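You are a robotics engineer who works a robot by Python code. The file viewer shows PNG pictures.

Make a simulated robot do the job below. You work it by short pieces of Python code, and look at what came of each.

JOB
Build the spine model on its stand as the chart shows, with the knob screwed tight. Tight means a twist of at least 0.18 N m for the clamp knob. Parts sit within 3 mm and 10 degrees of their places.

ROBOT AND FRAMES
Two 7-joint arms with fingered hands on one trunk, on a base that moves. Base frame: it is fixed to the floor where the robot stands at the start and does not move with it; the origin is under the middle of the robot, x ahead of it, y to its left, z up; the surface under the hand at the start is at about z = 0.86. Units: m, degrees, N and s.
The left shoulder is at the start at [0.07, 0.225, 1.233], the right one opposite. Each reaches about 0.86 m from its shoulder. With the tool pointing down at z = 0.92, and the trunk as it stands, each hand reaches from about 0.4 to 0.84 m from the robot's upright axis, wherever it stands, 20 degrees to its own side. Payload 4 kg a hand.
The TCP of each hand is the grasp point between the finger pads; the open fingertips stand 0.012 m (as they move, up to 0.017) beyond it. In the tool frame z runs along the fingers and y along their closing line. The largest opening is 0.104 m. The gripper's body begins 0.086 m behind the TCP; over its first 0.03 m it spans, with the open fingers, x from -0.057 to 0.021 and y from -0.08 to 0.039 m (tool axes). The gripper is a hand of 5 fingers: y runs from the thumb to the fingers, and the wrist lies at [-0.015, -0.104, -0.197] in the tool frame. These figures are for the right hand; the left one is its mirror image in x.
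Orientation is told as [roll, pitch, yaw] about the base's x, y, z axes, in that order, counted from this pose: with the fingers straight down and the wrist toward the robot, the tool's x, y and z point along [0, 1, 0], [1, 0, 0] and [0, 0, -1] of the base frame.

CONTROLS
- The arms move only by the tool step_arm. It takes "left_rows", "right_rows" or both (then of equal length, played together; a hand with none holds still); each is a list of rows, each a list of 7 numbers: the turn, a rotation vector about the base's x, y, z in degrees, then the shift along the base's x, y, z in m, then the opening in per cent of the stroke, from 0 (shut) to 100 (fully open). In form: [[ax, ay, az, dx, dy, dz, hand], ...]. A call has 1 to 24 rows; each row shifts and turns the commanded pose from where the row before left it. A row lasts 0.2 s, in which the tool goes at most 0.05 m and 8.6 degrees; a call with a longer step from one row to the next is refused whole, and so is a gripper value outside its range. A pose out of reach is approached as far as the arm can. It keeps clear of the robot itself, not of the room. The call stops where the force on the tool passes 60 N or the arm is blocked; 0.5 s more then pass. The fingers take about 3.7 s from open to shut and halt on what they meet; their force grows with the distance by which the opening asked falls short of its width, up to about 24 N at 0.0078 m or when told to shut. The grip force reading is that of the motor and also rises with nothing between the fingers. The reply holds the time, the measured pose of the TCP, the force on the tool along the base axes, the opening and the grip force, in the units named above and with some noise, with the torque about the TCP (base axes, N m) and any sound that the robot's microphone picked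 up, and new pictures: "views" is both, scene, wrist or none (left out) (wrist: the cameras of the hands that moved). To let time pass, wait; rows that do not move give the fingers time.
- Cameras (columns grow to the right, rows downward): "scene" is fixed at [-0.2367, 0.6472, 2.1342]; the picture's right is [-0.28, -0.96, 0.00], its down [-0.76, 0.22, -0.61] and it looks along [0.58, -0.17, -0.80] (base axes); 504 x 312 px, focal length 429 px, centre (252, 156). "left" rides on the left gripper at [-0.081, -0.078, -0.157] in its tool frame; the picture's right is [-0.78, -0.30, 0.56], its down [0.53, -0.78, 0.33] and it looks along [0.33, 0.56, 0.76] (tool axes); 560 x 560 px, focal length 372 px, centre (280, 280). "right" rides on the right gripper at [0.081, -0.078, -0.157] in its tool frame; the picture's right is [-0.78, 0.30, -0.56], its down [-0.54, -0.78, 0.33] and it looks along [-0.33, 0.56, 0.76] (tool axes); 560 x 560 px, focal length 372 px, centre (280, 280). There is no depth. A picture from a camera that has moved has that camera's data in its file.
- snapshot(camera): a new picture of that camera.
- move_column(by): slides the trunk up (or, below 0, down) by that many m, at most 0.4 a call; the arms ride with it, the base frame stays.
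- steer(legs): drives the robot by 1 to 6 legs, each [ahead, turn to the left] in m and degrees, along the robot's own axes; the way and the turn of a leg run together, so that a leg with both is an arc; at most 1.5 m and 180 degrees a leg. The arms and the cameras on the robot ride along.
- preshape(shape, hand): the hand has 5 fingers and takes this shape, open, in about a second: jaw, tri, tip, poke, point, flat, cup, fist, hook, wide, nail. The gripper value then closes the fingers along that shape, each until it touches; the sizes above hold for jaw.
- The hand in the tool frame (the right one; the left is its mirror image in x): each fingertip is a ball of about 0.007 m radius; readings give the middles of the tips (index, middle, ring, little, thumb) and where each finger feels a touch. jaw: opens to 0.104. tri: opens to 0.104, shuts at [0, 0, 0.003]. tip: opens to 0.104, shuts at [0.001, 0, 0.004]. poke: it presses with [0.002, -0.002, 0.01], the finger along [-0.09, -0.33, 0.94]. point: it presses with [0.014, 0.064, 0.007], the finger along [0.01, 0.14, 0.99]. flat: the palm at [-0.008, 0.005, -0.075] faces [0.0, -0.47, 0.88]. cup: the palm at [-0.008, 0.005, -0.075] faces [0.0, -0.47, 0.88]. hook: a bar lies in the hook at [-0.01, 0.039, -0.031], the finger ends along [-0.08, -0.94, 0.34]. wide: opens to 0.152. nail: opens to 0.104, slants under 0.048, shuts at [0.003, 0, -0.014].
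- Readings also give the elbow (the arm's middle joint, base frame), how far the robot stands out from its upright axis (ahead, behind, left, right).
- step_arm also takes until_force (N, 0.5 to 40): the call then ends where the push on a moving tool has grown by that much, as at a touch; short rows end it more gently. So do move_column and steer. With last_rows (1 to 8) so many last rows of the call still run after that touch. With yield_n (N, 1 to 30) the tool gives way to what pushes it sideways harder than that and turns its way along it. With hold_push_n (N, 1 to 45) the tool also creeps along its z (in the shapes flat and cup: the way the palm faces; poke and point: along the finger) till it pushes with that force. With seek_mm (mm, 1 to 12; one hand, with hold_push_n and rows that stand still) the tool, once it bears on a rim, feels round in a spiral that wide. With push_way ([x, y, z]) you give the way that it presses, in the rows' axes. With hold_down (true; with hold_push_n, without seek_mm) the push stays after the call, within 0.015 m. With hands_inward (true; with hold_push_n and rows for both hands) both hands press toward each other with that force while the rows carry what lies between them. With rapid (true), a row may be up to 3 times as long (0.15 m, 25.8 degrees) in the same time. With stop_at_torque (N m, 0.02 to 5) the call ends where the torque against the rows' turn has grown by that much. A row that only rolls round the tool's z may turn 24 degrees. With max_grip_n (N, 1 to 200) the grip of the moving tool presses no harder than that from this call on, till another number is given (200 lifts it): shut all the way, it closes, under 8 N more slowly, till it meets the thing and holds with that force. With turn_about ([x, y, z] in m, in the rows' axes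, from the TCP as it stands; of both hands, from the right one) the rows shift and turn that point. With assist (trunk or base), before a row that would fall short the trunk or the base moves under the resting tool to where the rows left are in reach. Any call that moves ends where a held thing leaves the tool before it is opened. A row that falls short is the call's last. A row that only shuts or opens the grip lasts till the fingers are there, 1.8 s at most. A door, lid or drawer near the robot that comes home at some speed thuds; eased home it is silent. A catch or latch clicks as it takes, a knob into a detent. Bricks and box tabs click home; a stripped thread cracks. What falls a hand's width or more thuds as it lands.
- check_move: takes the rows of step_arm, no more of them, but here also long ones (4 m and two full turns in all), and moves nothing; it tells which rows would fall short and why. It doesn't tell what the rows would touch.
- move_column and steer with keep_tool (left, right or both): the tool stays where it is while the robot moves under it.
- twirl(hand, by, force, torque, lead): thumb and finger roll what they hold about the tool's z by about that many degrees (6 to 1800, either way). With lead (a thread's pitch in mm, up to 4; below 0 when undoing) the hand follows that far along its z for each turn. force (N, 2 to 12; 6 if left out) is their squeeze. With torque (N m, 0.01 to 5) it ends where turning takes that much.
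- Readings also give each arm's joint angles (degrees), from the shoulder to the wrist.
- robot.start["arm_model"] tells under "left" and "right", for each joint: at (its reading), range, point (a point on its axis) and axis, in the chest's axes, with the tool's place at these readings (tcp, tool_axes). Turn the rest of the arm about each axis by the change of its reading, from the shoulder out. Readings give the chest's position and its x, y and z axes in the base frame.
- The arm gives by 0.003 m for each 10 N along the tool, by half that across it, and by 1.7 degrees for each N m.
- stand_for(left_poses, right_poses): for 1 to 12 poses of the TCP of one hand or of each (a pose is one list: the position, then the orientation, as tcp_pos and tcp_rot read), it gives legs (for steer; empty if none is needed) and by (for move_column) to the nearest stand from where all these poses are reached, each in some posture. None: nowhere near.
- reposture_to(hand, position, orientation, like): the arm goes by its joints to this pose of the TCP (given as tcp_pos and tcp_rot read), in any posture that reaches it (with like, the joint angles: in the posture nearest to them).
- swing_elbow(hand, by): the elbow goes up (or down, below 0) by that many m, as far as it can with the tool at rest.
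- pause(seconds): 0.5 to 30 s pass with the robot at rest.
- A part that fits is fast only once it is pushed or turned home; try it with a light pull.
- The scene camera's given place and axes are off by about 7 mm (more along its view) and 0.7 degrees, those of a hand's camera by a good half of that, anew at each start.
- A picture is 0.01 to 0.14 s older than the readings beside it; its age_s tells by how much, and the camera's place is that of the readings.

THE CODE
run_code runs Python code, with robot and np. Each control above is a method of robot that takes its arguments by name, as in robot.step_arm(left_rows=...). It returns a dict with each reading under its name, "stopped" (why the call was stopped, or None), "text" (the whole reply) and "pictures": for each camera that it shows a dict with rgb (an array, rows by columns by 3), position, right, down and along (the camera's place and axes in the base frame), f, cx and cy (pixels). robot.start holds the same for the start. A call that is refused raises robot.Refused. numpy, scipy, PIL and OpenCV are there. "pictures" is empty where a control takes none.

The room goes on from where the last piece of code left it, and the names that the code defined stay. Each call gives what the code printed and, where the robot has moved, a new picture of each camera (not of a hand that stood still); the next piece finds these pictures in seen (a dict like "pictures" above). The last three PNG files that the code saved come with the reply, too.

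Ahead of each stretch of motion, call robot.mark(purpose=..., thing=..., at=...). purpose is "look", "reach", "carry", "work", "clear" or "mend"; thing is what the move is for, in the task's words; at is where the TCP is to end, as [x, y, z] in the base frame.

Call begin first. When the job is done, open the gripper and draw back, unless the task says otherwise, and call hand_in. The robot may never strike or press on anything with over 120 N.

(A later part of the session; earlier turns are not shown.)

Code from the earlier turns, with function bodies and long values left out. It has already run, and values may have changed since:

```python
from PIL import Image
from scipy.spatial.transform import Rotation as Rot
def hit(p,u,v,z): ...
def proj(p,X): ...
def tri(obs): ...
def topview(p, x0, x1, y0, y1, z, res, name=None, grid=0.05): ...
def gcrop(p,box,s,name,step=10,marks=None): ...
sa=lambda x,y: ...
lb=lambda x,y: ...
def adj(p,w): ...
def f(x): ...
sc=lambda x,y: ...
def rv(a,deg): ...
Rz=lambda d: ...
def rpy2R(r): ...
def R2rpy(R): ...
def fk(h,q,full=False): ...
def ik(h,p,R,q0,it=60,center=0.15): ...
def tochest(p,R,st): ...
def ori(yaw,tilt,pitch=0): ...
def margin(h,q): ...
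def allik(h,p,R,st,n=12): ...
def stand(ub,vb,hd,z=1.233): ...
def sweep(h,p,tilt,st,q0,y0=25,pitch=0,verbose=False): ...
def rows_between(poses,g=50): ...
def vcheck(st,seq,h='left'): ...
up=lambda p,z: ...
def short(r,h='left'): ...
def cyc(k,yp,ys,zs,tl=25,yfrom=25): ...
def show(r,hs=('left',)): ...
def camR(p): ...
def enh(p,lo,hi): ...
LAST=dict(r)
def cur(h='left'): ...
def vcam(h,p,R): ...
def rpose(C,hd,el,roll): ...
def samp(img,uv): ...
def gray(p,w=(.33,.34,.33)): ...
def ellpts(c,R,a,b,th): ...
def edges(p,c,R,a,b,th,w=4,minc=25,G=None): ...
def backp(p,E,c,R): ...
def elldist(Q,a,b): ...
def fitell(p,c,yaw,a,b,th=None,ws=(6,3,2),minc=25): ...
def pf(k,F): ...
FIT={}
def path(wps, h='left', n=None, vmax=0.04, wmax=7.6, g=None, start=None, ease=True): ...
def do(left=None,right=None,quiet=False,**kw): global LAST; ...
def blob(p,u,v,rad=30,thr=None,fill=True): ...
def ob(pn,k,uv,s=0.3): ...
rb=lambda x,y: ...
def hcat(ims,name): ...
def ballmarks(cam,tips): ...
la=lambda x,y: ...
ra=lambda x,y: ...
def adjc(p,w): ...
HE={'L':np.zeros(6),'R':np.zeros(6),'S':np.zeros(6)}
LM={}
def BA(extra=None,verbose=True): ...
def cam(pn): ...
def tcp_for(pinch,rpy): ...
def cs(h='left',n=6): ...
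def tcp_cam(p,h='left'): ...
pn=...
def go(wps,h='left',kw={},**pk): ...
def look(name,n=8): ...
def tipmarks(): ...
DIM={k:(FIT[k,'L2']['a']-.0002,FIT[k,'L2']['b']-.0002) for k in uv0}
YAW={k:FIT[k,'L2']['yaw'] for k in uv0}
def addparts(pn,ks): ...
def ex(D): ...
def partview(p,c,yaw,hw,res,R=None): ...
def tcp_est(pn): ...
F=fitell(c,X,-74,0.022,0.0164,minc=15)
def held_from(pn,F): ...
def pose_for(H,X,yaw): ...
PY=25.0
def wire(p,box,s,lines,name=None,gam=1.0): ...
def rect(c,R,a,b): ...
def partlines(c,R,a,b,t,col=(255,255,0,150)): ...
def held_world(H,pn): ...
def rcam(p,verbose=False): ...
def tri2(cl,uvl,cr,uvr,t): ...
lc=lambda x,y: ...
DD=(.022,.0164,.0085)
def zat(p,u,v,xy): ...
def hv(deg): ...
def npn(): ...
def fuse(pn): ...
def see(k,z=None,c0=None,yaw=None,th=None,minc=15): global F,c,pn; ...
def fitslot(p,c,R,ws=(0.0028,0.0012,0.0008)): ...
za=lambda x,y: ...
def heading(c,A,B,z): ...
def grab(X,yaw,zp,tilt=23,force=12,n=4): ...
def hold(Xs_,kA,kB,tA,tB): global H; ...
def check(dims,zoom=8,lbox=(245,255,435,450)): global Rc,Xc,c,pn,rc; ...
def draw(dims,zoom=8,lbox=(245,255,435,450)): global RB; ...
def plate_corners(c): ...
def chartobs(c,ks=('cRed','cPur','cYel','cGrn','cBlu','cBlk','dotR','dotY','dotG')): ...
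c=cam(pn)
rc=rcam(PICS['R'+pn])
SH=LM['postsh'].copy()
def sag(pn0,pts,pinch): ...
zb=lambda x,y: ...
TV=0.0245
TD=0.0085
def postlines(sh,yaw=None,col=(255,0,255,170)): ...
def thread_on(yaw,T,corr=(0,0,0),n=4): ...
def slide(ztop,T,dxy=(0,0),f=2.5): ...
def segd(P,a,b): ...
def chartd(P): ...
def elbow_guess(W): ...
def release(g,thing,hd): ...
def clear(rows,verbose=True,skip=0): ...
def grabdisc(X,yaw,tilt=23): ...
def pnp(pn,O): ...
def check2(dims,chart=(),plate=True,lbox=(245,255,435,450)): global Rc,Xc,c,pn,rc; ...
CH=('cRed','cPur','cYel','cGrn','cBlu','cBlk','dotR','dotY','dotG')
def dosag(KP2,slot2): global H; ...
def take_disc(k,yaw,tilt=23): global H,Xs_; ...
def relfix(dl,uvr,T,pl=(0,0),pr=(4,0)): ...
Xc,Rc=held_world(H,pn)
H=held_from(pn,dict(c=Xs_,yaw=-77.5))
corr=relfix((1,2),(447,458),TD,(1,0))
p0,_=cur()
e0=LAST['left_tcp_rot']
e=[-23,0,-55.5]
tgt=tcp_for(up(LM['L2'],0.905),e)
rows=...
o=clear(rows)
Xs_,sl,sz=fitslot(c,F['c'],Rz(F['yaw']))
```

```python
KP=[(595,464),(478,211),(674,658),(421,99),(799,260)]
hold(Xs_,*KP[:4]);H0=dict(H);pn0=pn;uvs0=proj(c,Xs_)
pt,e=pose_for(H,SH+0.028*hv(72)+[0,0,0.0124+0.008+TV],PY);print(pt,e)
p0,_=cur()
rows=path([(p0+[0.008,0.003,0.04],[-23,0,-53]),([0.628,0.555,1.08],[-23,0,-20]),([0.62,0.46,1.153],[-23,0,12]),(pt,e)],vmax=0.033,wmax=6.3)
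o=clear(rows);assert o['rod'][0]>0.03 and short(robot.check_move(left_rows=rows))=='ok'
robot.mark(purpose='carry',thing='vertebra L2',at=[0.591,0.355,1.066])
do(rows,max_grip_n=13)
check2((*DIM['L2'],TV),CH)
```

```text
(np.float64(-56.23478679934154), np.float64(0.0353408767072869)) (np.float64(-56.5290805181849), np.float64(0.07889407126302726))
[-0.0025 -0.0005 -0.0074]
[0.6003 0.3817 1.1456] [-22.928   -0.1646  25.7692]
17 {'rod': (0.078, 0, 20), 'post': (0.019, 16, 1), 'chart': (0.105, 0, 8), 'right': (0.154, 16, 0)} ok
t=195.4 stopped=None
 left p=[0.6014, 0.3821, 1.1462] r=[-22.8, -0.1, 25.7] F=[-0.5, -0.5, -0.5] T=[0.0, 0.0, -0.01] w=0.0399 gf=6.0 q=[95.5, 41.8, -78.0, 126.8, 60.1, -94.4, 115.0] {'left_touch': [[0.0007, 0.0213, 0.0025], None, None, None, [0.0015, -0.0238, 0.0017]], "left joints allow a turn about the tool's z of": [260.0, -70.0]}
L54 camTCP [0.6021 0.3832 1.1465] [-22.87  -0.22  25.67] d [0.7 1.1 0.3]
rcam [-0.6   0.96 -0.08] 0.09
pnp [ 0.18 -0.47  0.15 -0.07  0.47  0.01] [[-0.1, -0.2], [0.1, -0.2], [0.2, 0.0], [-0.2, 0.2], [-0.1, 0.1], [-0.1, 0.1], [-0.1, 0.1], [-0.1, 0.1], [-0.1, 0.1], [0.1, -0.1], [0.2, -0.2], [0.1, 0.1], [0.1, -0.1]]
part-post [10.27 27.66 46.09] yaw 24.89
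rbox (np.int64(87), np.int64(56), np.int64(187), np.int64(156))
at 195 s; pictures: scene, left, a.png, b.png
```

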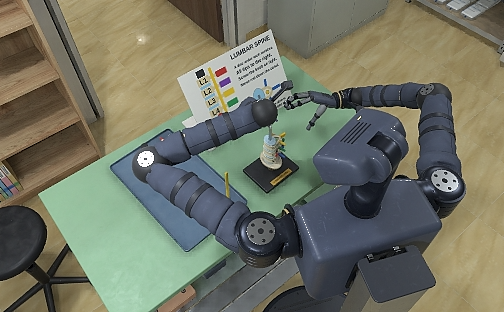

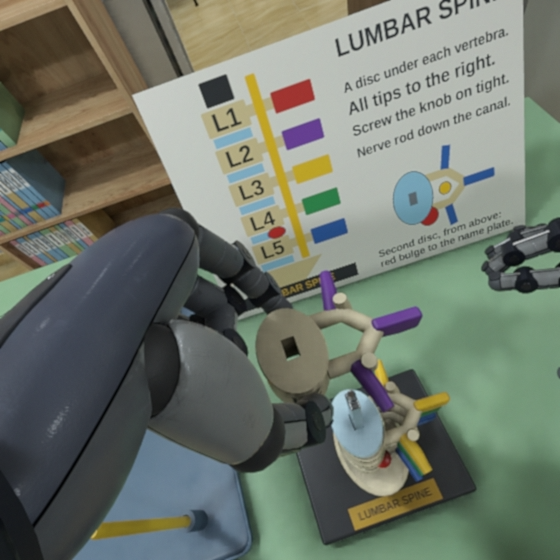

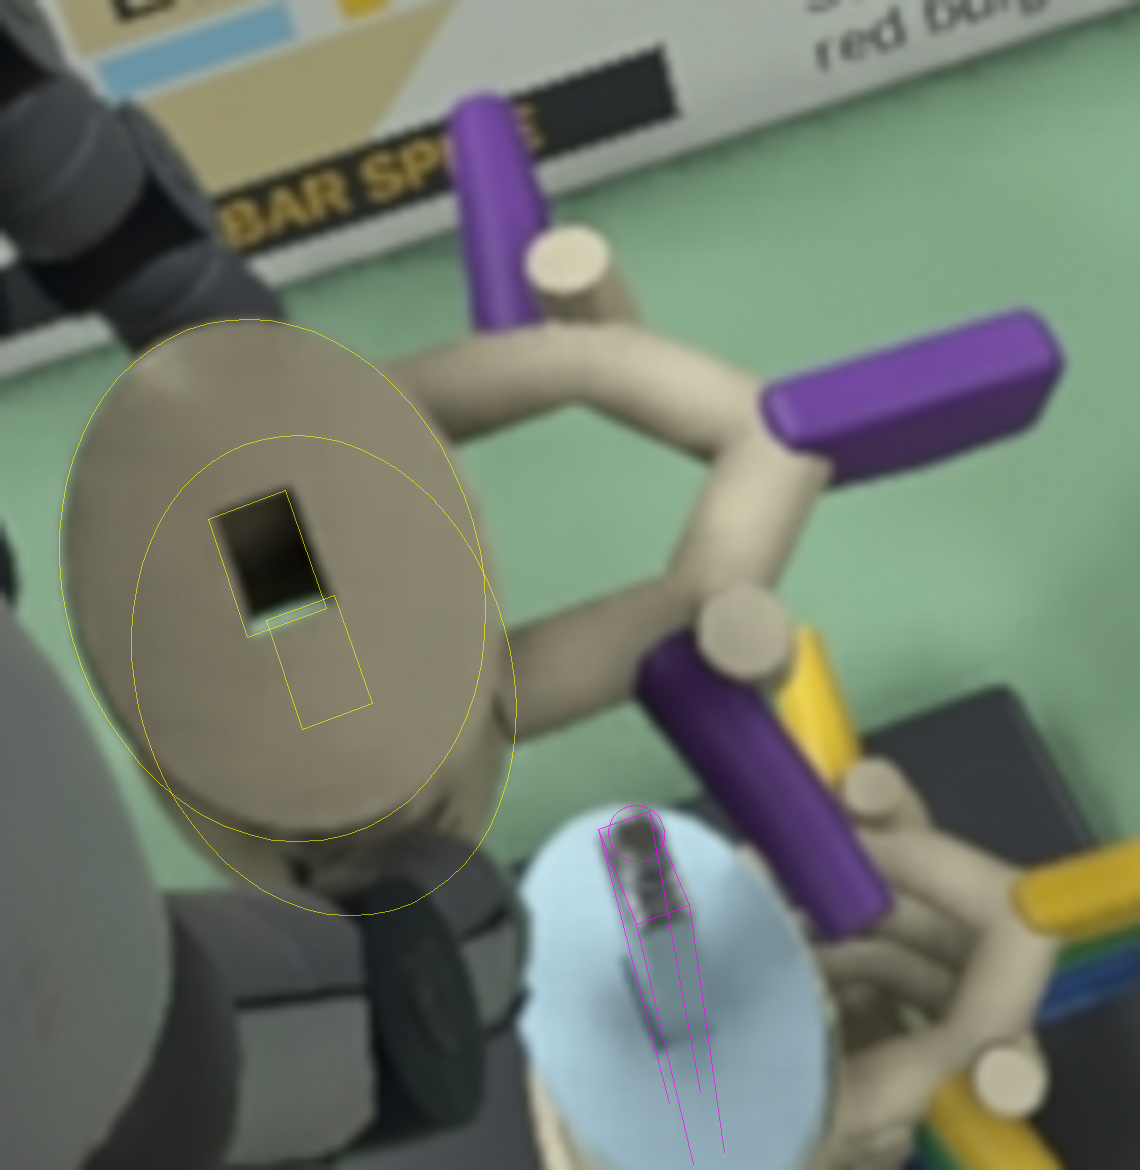

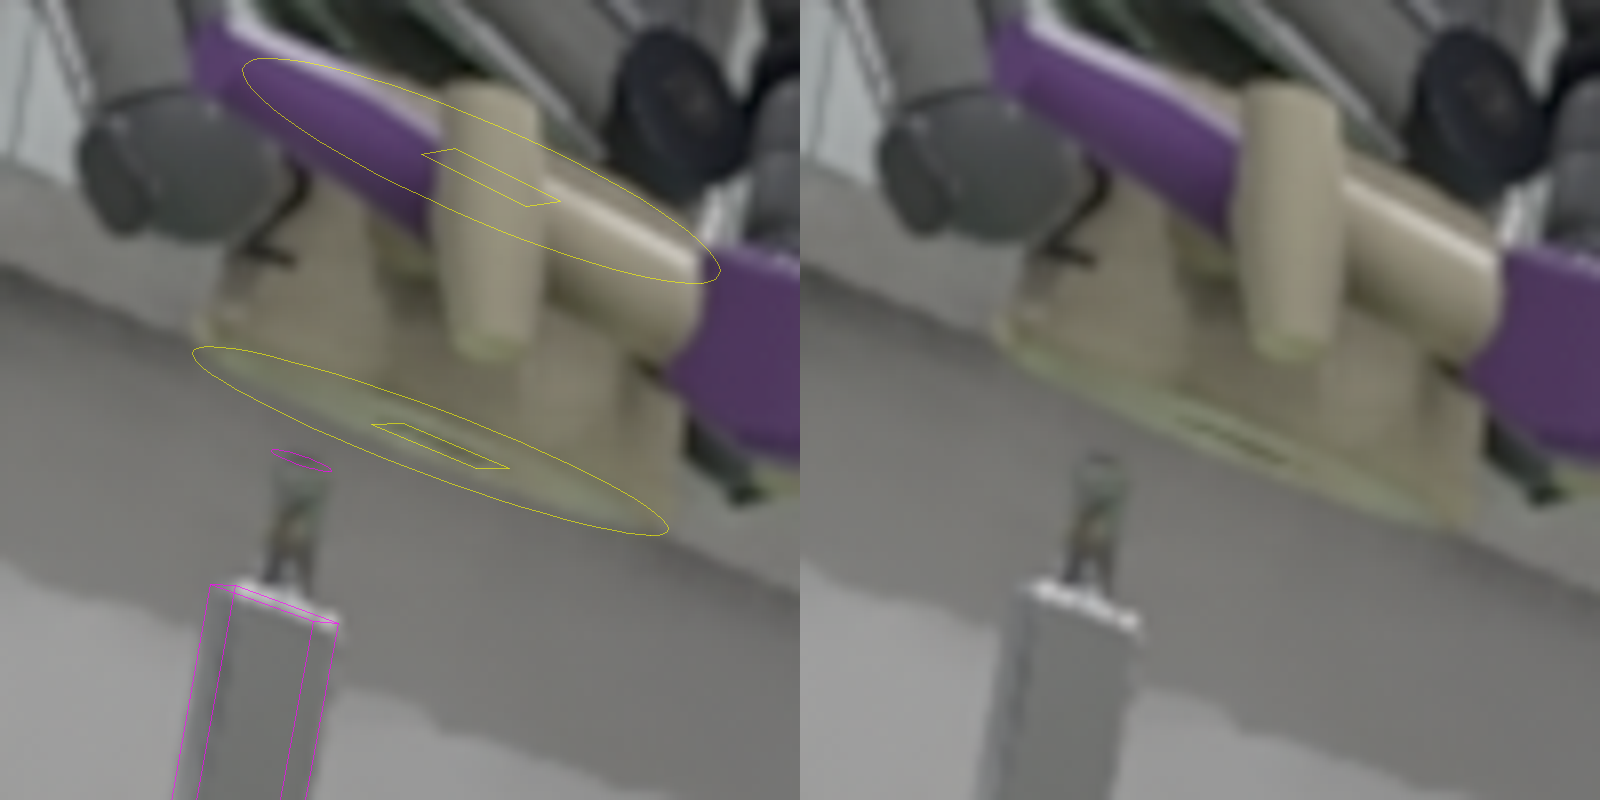

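```python
dosag([(744,632),(567,259),(858,925),(481,99),(1036,338)],(271,562))
ang=np.degrees(Rot.from_matrix(H['R']@H0['R'].T).as_rotvec())[1]
H=dict(c=H['c'],R=rv([0,1,0],3.3-ang)@H['R']);Xc,Rc=held_world(H,pn)
draw((*DIM['L2'],TV))
```

```text
sag [ 0.3   2.52 -0.59] [0.24 0.18 0.06] res [-0.   0.4 -0.   0.3  0.4 -0.2 -0.5 -0.3  0.6  0.2 -0.4 -0.5]
rbox (np.int64(87), np.int64(57), np.int64(187), np.int64(157))
at 195 s; pictures: a.png, b.png
```

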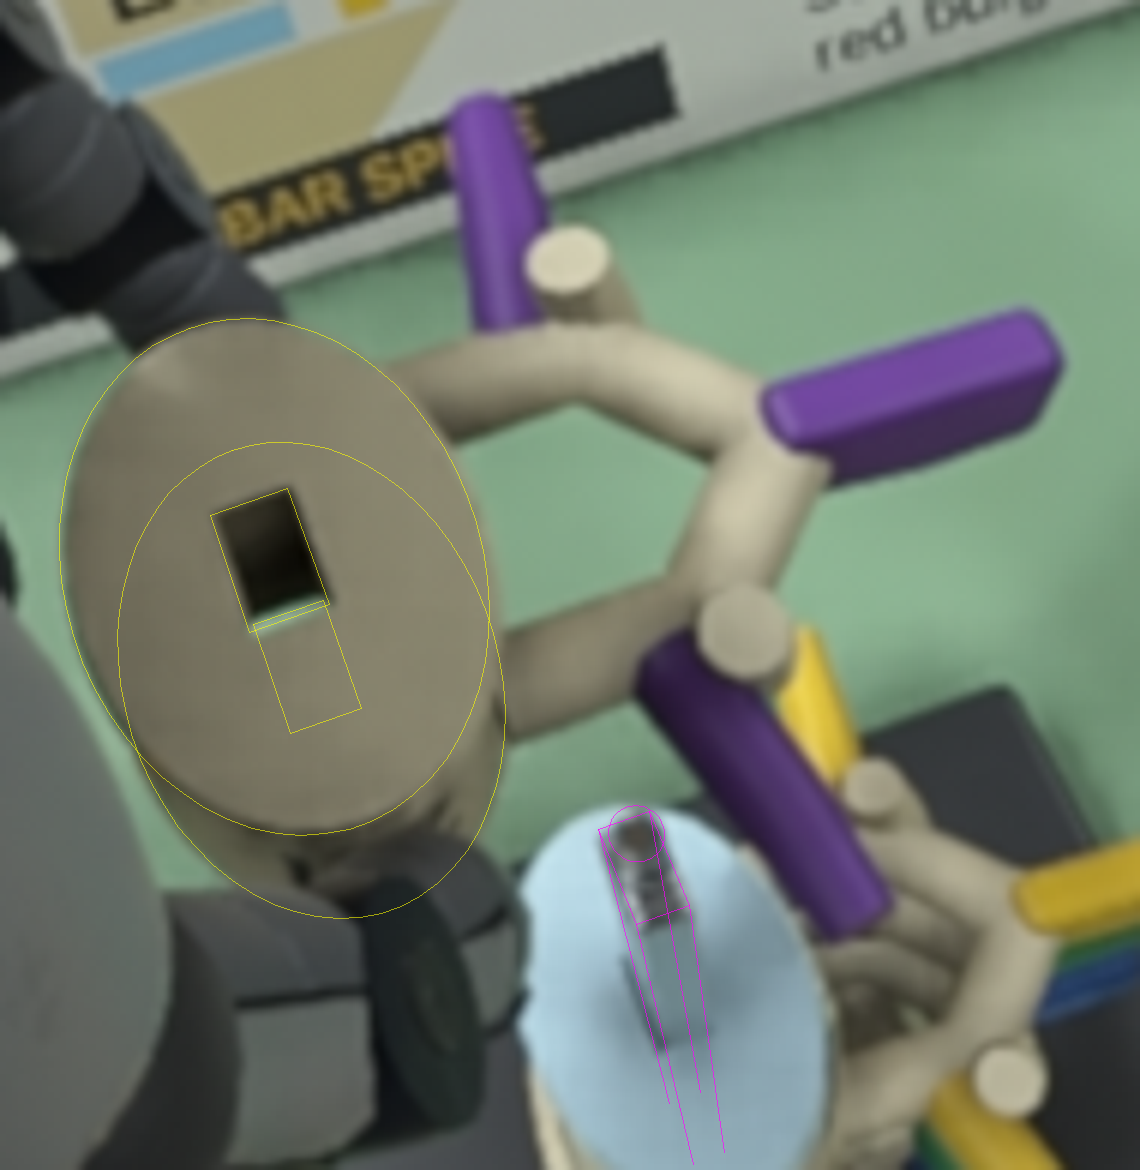

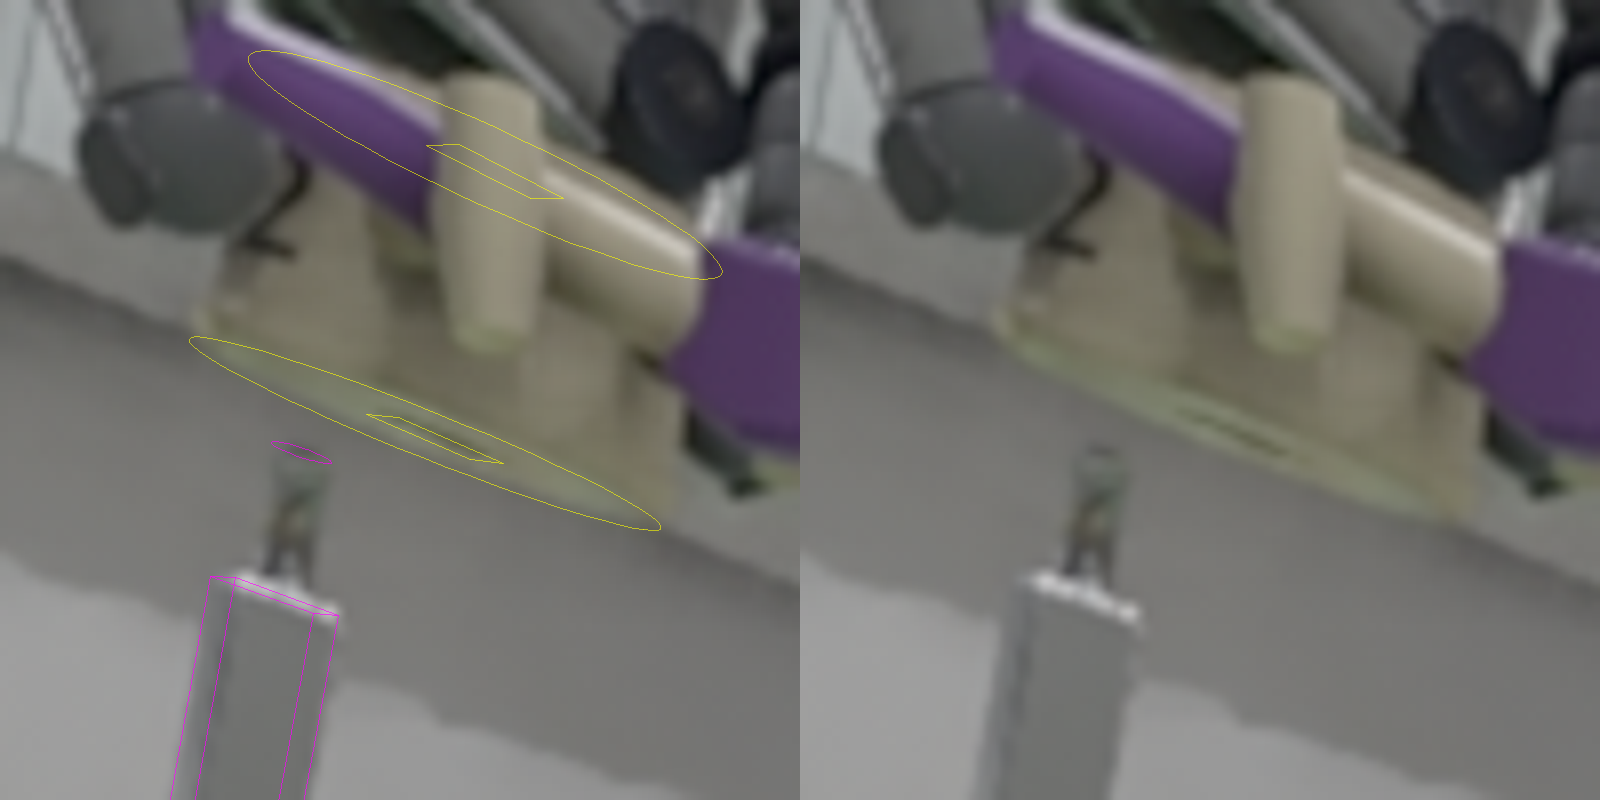

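```python
corr=relfix((0,1),(437,435),TV,(0,0));corr[:2]*=0.7
Q=rv([0,1,0],0.7);pin=np.array([0.001,-0.001,0.0025]);H=dict(c=Q@(H['c']-pin)+pin,R=Q@H['R'])
r=thread_on(PY,TV,corr)
check2((*DIM['L2'],TV),CH)
if r['stopped'] is None and np.linalg.norm((Xc-SH)[:2])<0.0015:
    r=slide(1.0494,TV,tuple(-0.6*(Xc-SH)[:2]),f=3);check((*DIM['L2'],TV));print(Xc)
```

```text
corr [-0.2025 -0.0912  0.2881] [array([-0.06,  0.54]), array([ 0.35, -0.  ])] [array([ 0.01, -0.3 ]), array([-0.25, -0.02])]
[-10.2559 -27.8062  -5.3911] [-26.925   -0.6759  25.3549]
t=196.4 stopped=None
 left p=[0.5915, 0.3535, 1.1402] r=[-26.7, -0.4, 25.7] F=[-0.3, 0.6, -0.9] T=[0.0, 0.0, -0.01] w=0.0401 gf=6.1 q=[93.6, 38.6, -78.2, 129.3, 56.2, -94.7, 121.6] {'left_touch': [[0.0008, 0.0209, 0.0032], None, None, None, [0.0009, -0.0238, 0.0029]], "left joints allow a turn about the tool's z of": [80.0, -60.0]}
t=200.6 stopped=None
 left p=[0.5915, 0.354, 1.0897] r=[-26.9, -0.6, 25.7] F=[2.2, 1.2, -0.2] T=[0.0, 0.0, -0.01] w=0.0394 gf=6.1 q=[88.6, 39.3, -83.3, 131.2, 47.9, -91.9, 124.5] {'left_touch': [[0.0013, 0.0229, 0.0045], None, None, None, [0.0006, -0.0232, 0.0027]], "left joints allow a turn about the tool's z of": [80.0, -60.0]}
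L55 camTCP [0.5905 0.3557 1.0914] [-26.93  -0.7   25.79] d [-1.   1.7  1.7]
rcam [-0.76  0.79 -0.18] 0.11
pnp [ 0.25 -0.01 -0.06 -1.04  1.03  0.81] [[-0.2, -0.3], [0.2, -0.2], [0.2, 0.0], [-0.2, 0.3], [-0.1, 0.1], [-0.0, 0.1], [-0.1, 0.1], [-0.1, 0.1], [-0.0, 0.2], [0.1, -0.0], [0.2, -0.1], [0.2, 0.0], [0.1, 0.0]]
part-post [-0.92 -0.17 -9.98] yaw 25.37
rbox (np.int64(55), np.int64(126), np.int64(155), np.int64(226))
dz 0.02463326315411707
t=203.3 stopped=stopped in row 10 (left hand): the force on the tool changed by as much as was asked; the commanded pose now lies on the row's line, as far along as the tool got
 left p=[0.5911, 0.3547, 1.0645] r=[-26.9, -0.6, 25.7] F=[0.9, -0.1, 1.3] T=[-0.01, -0.01, -0.02] w=0.0393 gf=7.8 q=[85.4, 39.6, -85.4, 131.3, 43.3, -90.5, 125.2] {'left_touch': [[0.001, 0.0225, 0.0035], None, None, None, [0.0011, -0.0226, 0.0013]], "left joints allow a turn about the tool's z of": [80.0, -60.0], 'stopped in row 10 (left hand)': "the force on the tool changed by as much as was asked; the commanded pose now lies on the row's line, as far along as the tool got"}
L56 camTCP [0.5906 0.3548 1.0654] [-26.88  -0.72  25.68] d [-0.5  0.1  0.9]
rcam [-0.55  0.35  0.01] 0.11
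part-post [ -0.93   0.24 -35.45] yaw 25.32
rbox (np.int64(49), np.int64(162), np.int64(149), np.int64(262))
[0.59   0.3556 1.0731]
at 203 s; pictures: scene, left, a.png, b.png
```

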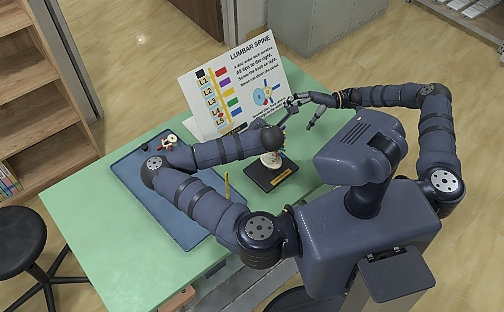

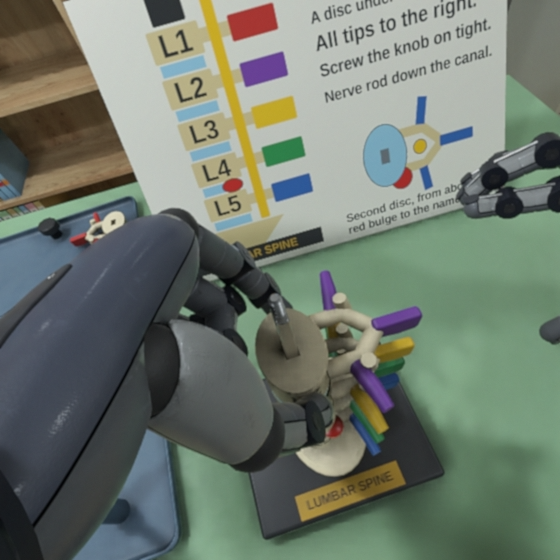

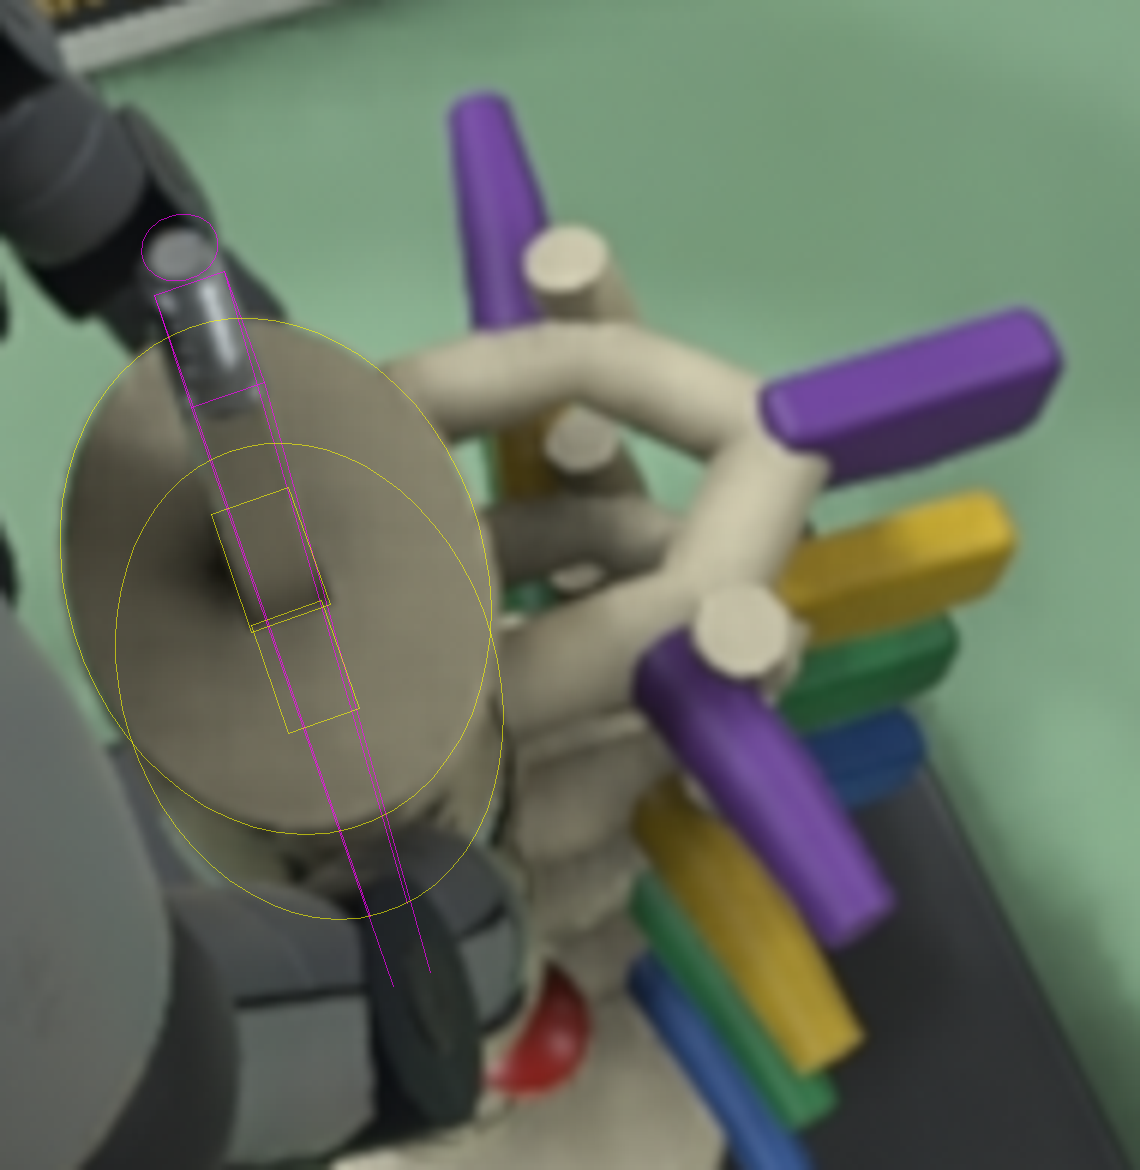

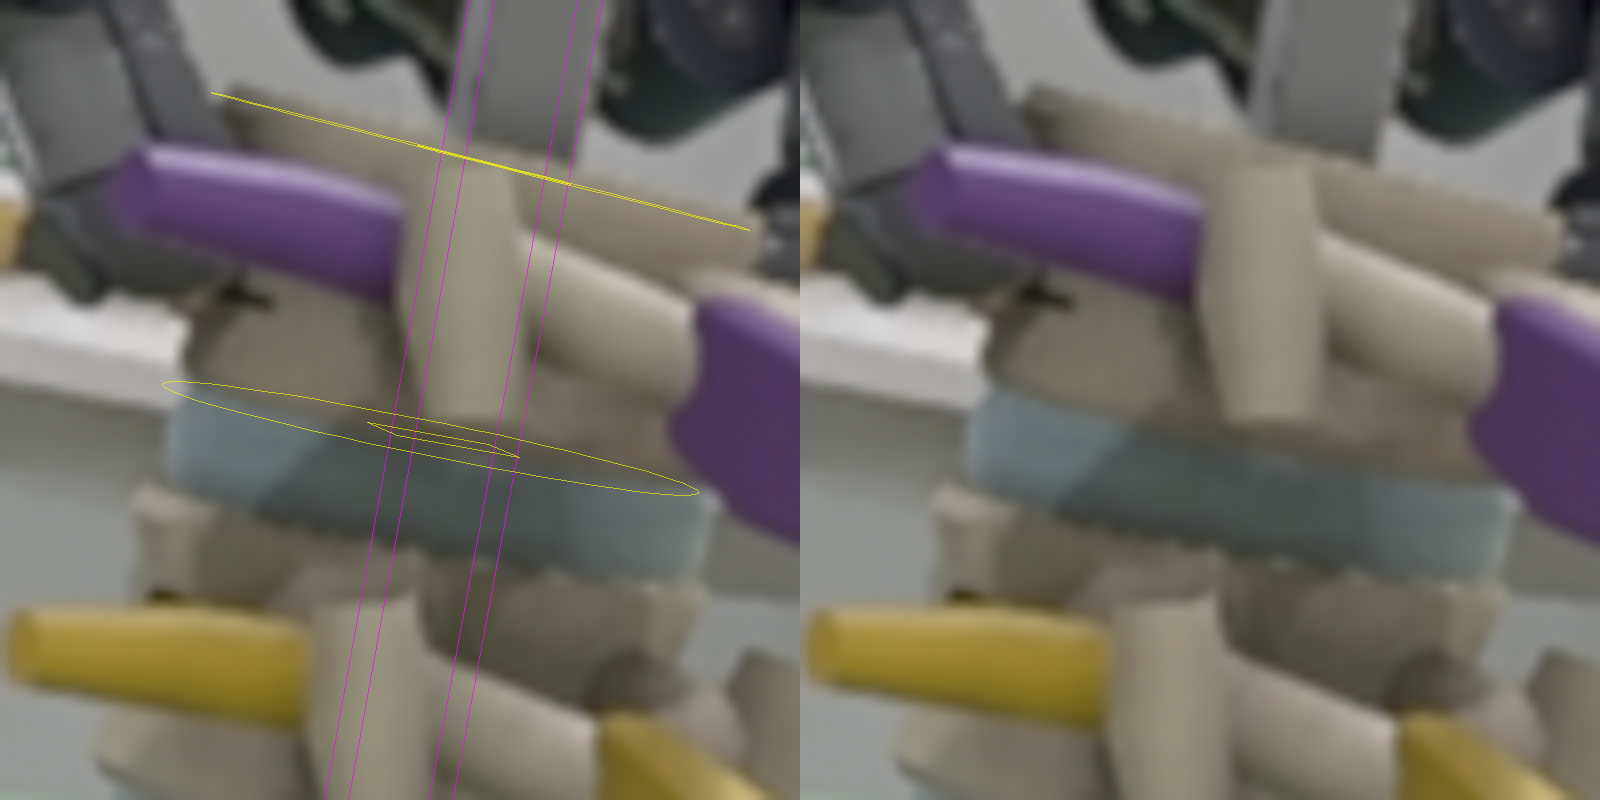

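```python
hcat([topview(cam('L21'),0.71,0.89,0.59,0.80,0.8737,0.00025,None,0.02),topview(cam('L21'),0.71,0.89,0.59,0.80,0.885,0.00025,None,0.02)],'a.png')
for pn_ in('L21','L22','L36'):
    for k in('dD','L1'):
        F_=fitell(cam(pn_),up(LM[k],0.8898 if k=='L1' else 0.8737),{'dD':34,'L1':21}[k],*DIM[k],ws=(5,3,2));pf(k,F_)
hcat([gcrop(cam('L21'),(255,200,315,270),10,None,10),gcrop(cam('L22'),(240,175,300,245),10,None,10),gcrop(rc,(210,295,250,340),15,None,10)],'b.png')
```

```text
dD [0.7554 0.6438 0.8737] yaw 33.6 a 21.82 b 16.36 res 0.051 n 90 [502.18 229.29]
L1 [0.8293 0.6582 0.8898] yaw 22.2 a 21.21 b 15.99 res 0.089 n 90 [414.41 155.11]
dD [0.7546 0.6445 0.8737] yaw 33.8 a 21.81 b 16.33 res 0.010 n 90 [509.95 196.82]
L1 [0.8286 0.659  0.8898] yaw 22.2 a 21.06 b 15.98 res 0.085 n 90 [411.01 120.52]
dD [0.7547 0.6448 0.8737] yaw 33.6 a 21.82 b 16.36 res 0.065 n 90 [439.29 159.19]
L1 [0.8284 0.6592 0.8898] yaw 22.1 a 21.10 b 15.96 res 0.111 n 90 [387.3   83.76]
at 203 s; pictures: a.png, b.png
```

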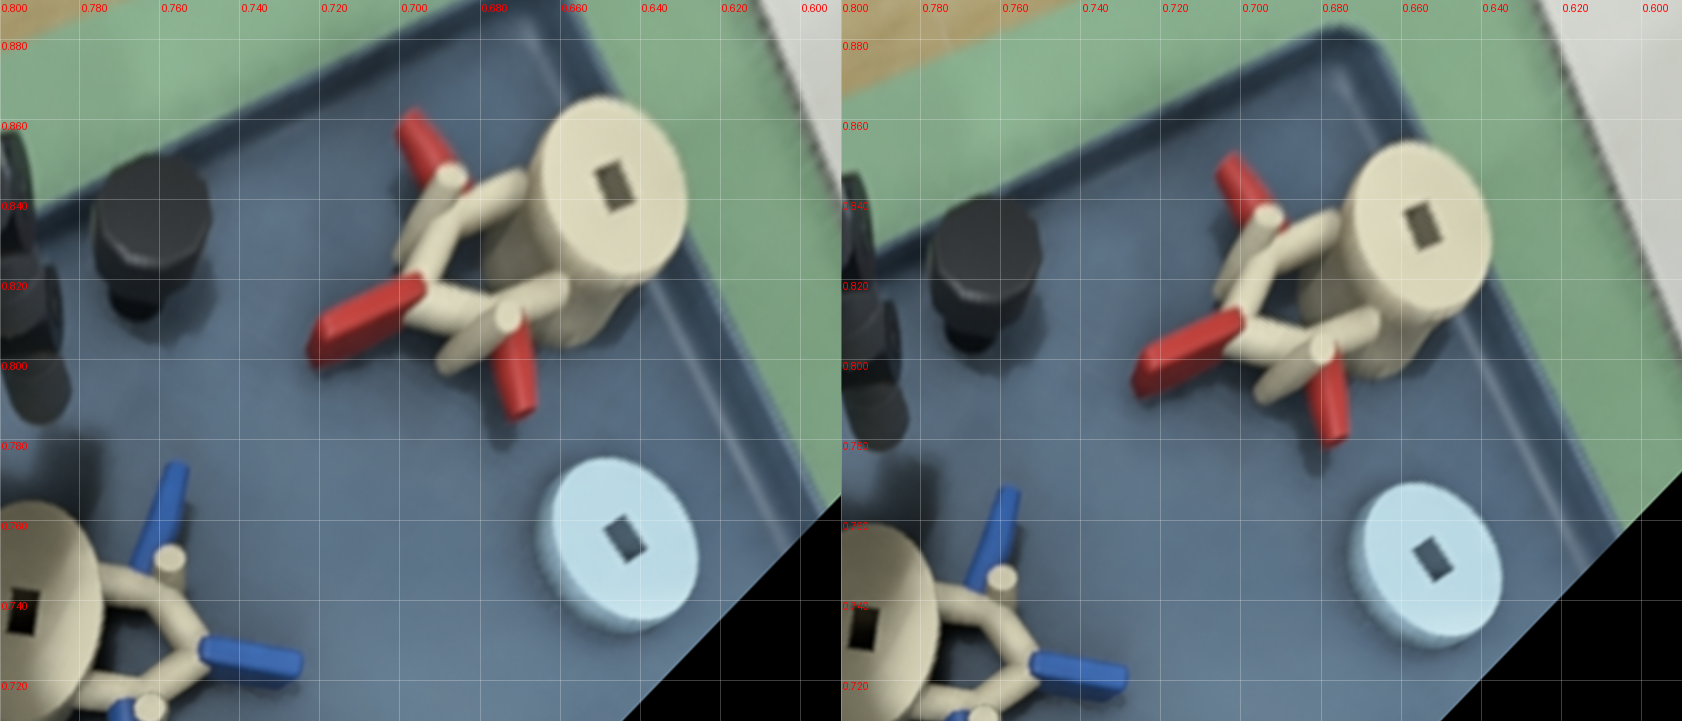

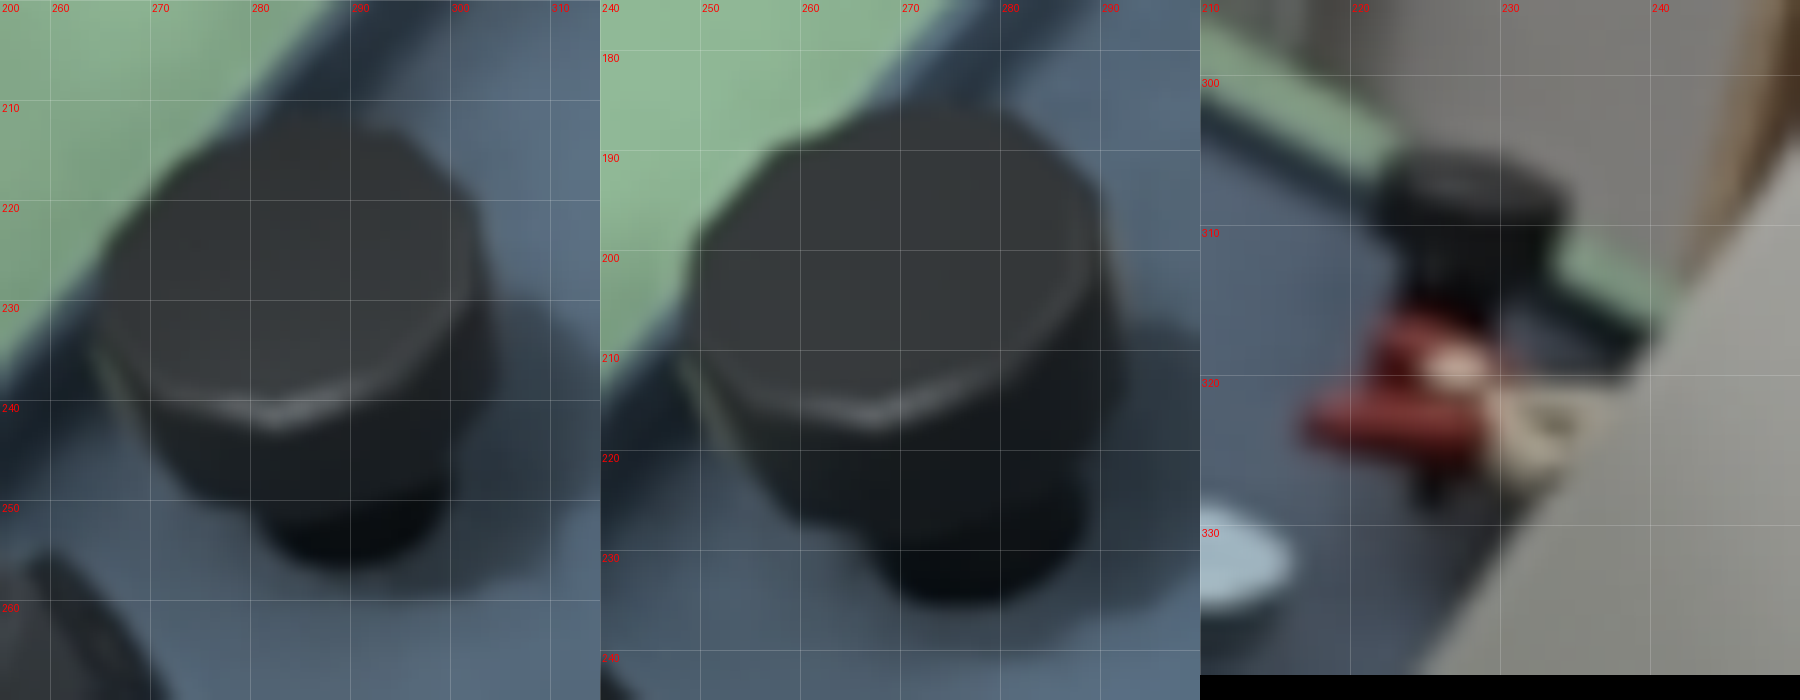

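```python
p0,_=cur();e0=LAST['left_tcp_rot']
LM['dD']=np.array([0.7546,0.645,0.8737]);YAW['dD']=33.7
e=[-17,0,-25];tgt=tcp_for(up(LM['dD'],0.890),e)
rows=path([(p0+0.02*hv(114)+[0,0,0.014],e0),(p0+0.052*hv(105)+[0,0,0.025],[-26,0,23]),([0.66,0.52,1.075],[-22,0,0]),([0.742,0.632,0.96],[-18,0,-22]),(tgt,e)],vmax=0.034)
for i,row in enumerate(rows): row[6]=57 if i<3 else 45
o=clear(rows)
assert o['rod'][0]>0.03 and o['chart'][0]>0.025 and short(robot.check_move(left_rows=rows))=='ok'
release(57,'vertebra L2',115)
robot.mark(purpose='reach',thing='fifth disc',at=[0.755,0.646,0.877])
do(rows);see('dD');Xs_,sl,sz=fitslot(c,F['c'],Rz(F['yaw']));print(Xs_,sl,sz)
```

```text
16 {'rod': (0.079, 4, 3), 'post': (0.016, 0, 9), 'chart': (0.044, 12, 2), 'right': (0.116, 0, 0)} ok
t=204.8 stopped=None
 left p=[0.5911, 0.3545, 1.064] r=[-26.9, -0.6, 25.7] F=[0.4, 0.0, -0.7] T=[0.0, 0.03, 0.01] w=0.0617 gf=0.1 q=[85.3, 39.6, -85.5, 131.3, 43.2, -90.5, 125.2] {'left_mean force': [0.23, 0.09, 0.71], 'right_mean force': [-0.11, 0.0, -0.01], "left joints allow a turn about the tool's z of": [80.0, -60.0]}
t=208.6 stopped=None
 left p=[0.7535, 0.6451, 0.8936] r=[-17.0, 0.1, -25.2] F=[0.1, -0.3, 0.1] T=[-0.02, 0.04, 0.01] w=0.0472 gf=0.1 q=[66.0, 49.6, -74.8, 53.9, 113.3, -51.6, -30.5] {"left joints allow a turn about the tool's z of": [20.0, -130.0]}
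L57 camTCP [0.7544 0.6447 0.8931] [-17.08  -0.01 -25.2 ] d [ 0.9 -0.4 -0.5]
dD [0.7524 0.6459 0.8737] yaw 29.4 a 22.92 b 17.18 res 0.061 n 85 [304.13 366.82]
[0.7539 0.6457 0.8737] 3.9465228692967806 (np.float64(10.428667822424245), np.float64(6.322878828719661))
at 209 s; pictures: scene, left, a.png
```

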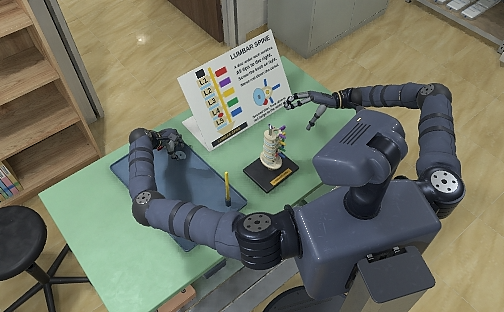

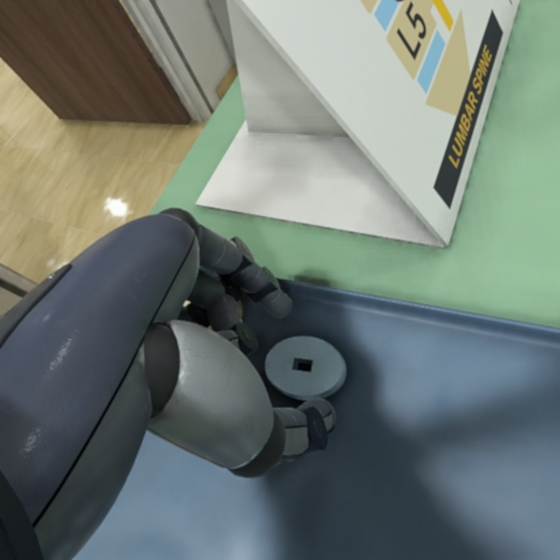

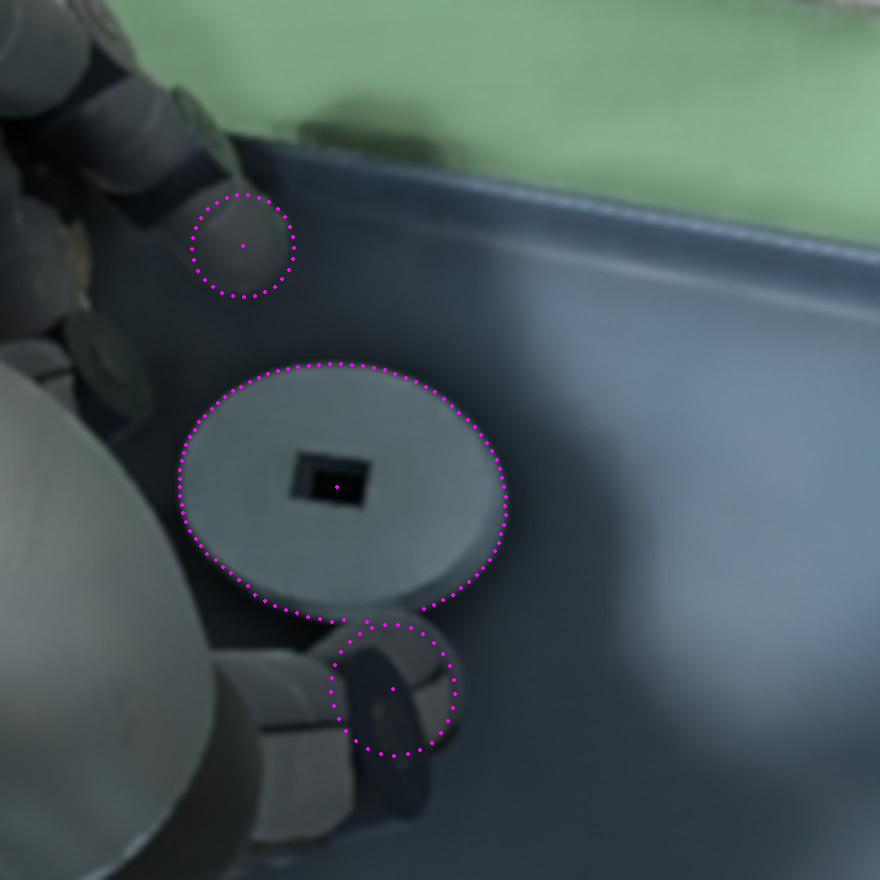

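```python
LM['dD']=Xs_
assert grabdisc(Xs_,-25.2,17)
see('dD');Xs_,sl,sz=fitslot(c,LM['dD'],Rz(33.5));Xs_,sl2,sz=fitslot(c,Xs_,Rz(33.5+sl));print(Xs_,sl,sl2,sz)
Image.open('a.png').save('c.png')
H=held_from(pn,dict(c=Xs_,yaw=33.5+sl+sl2));print(H['c'])
assert np.linalg.norm(Xs_-LM['dD'])<0.003 and abs(sl+sl2)<5 and LAST['left_gripper_force']>2
pt,e=pose_for(H,SH+0.038*hv(86)+[0,0,0.0124+0.009+TD],PY);print(pt,e,proj(adjc(vcam('left',pt,rpy2R(e)),HE['L']),SH))
p0,_=cur()
rows=path([(p0+[-0.005,0,0.035],[-17,0,-25]),([0.68,0.56,1.075],[-17,0,-29]),([0.612,0.435,1.143],e),(pt,e)],vmax=0.034)
o=clear(rows);assert o['chart'][0]>0.03 and short(robot.check_move(left_rows=rows))=='ok'
robot.mark(purpose='carry',thing='fifth disc',at=[0.591,0.355,1.087])
do(rows);check2(DD)
```

```text
ok
t=211.1 stopped=stopped in row 10 (left hand): the force on the tool changed by as much as was asked; the commanded pose now lies on the row's line, as far along as the tool got
 left p=[0.7564, 0.6461, 0.8763] r=[-17.0, 0.1, -25.2] F=[0.4, 1.2, 1.8] T=[0.04, 0.02, 0.01] w=0.0474 gf=0.1 q=[64.3, 47.8, -73.8, 50.5, 114.0, -51.4, -33.3] {'left_touch': [None, None, None, None, [0.0049, -0.0343, 0.01]], "left joints allow a turn about the tool's z of": [20.0, -120.0], 'stopped in row 10 (left hand)': "the force on the tool changed by as much as was asked; the commanded pose now lies on the row's line, as far along as the tool got"}
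t=212.8 stopped=None
 left p=[0.7564, 0.6462, 0.8768] r=[-17.0, 0.1, -25.2] F=[0.9, 0.0, 1.6] T=[-0.02, 0.02, -0.01] w=0.0302 gf=3.3 q=[64.4, 47.8, -73.8, 50.5, 114.0, -51.4, -33.3] {'left_mean force': [-0.21, 0.36, 1.41], 'left_touch': [[0.0008, 0.019, 0.0042], None, None, None, [-0.0002, -0.019, 0.0047]], 'right_mean force': [0.17, -0.16, 0.12], "left joints allow a turn about the tool's z of": [20.0, -120.0]}
L58 camTCP [0.7572 0.6465 0.8777] [-16.95  -0.02 -25.26] d [0.8 0.3 0.9]
dD [0.7547 0.6447 0.8737] yaw 29.7 a 23.04 b 17.31 res 0.072 n 84 [300.48 354.85]
[0.7562 0.6444 0.8737] 1.5847033610685326 0.1495089945313934 (np.float64(10.534890651723682), np.float64(6.449818048432478))
[-0.0009  0.0007  0.0044]
[0.5943 0.3954 1.1423] [-16.9541  -0.0184 -35.49  ] [351.0058 316.6851]
15 {'rod': (0.111, 11, 1), 'post': (0.028, 14, 0), 'chart': (0.049, 4, 2), 'right': (0.137, 14, 0)} ok
t=216.3 stopped=None
 left p=[0.5948, 0.3966, 1.1408] r=[-17.0, 0.1, -35.4] F=[-0.5, -0.2, 0.1] T=[-0.02, -0.02, 0.02] w=0.0338 gf=3.8 q=[93.1, 52.9, -76.2, 112.4, 94.7, -64.3, 32.1] {'left_touch': [[-0.0004, 0.0187, 0.0037], None, None, None, [-0.0006, -0.0183, 0.0046]], "left joints allow a turn about the tool's z of": [170.0, -180.0]}
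L59 camTCP [0.5948 0.397  1.1424] [-16.97   0.06 -35.41] d [-0.   0.4  1.6]
rcam [ 0.18  0.56 -0.61] 0.12
pnp [ 0.26 -0.78 -0.11  0.89  0.37 -0.37] [[-0.0, -0.1], [0.1, -0.1], [-0.1, 0.0], [0.0, 0.1]]
part-post [ 2.95 38.72 29.9 ] yaw 25.07
rbox (np.int64(76), np.int64(56), np.int64(176), np.int64(156))
at 216 s; pictures: scene, left, c.png, a.png, b.png
```

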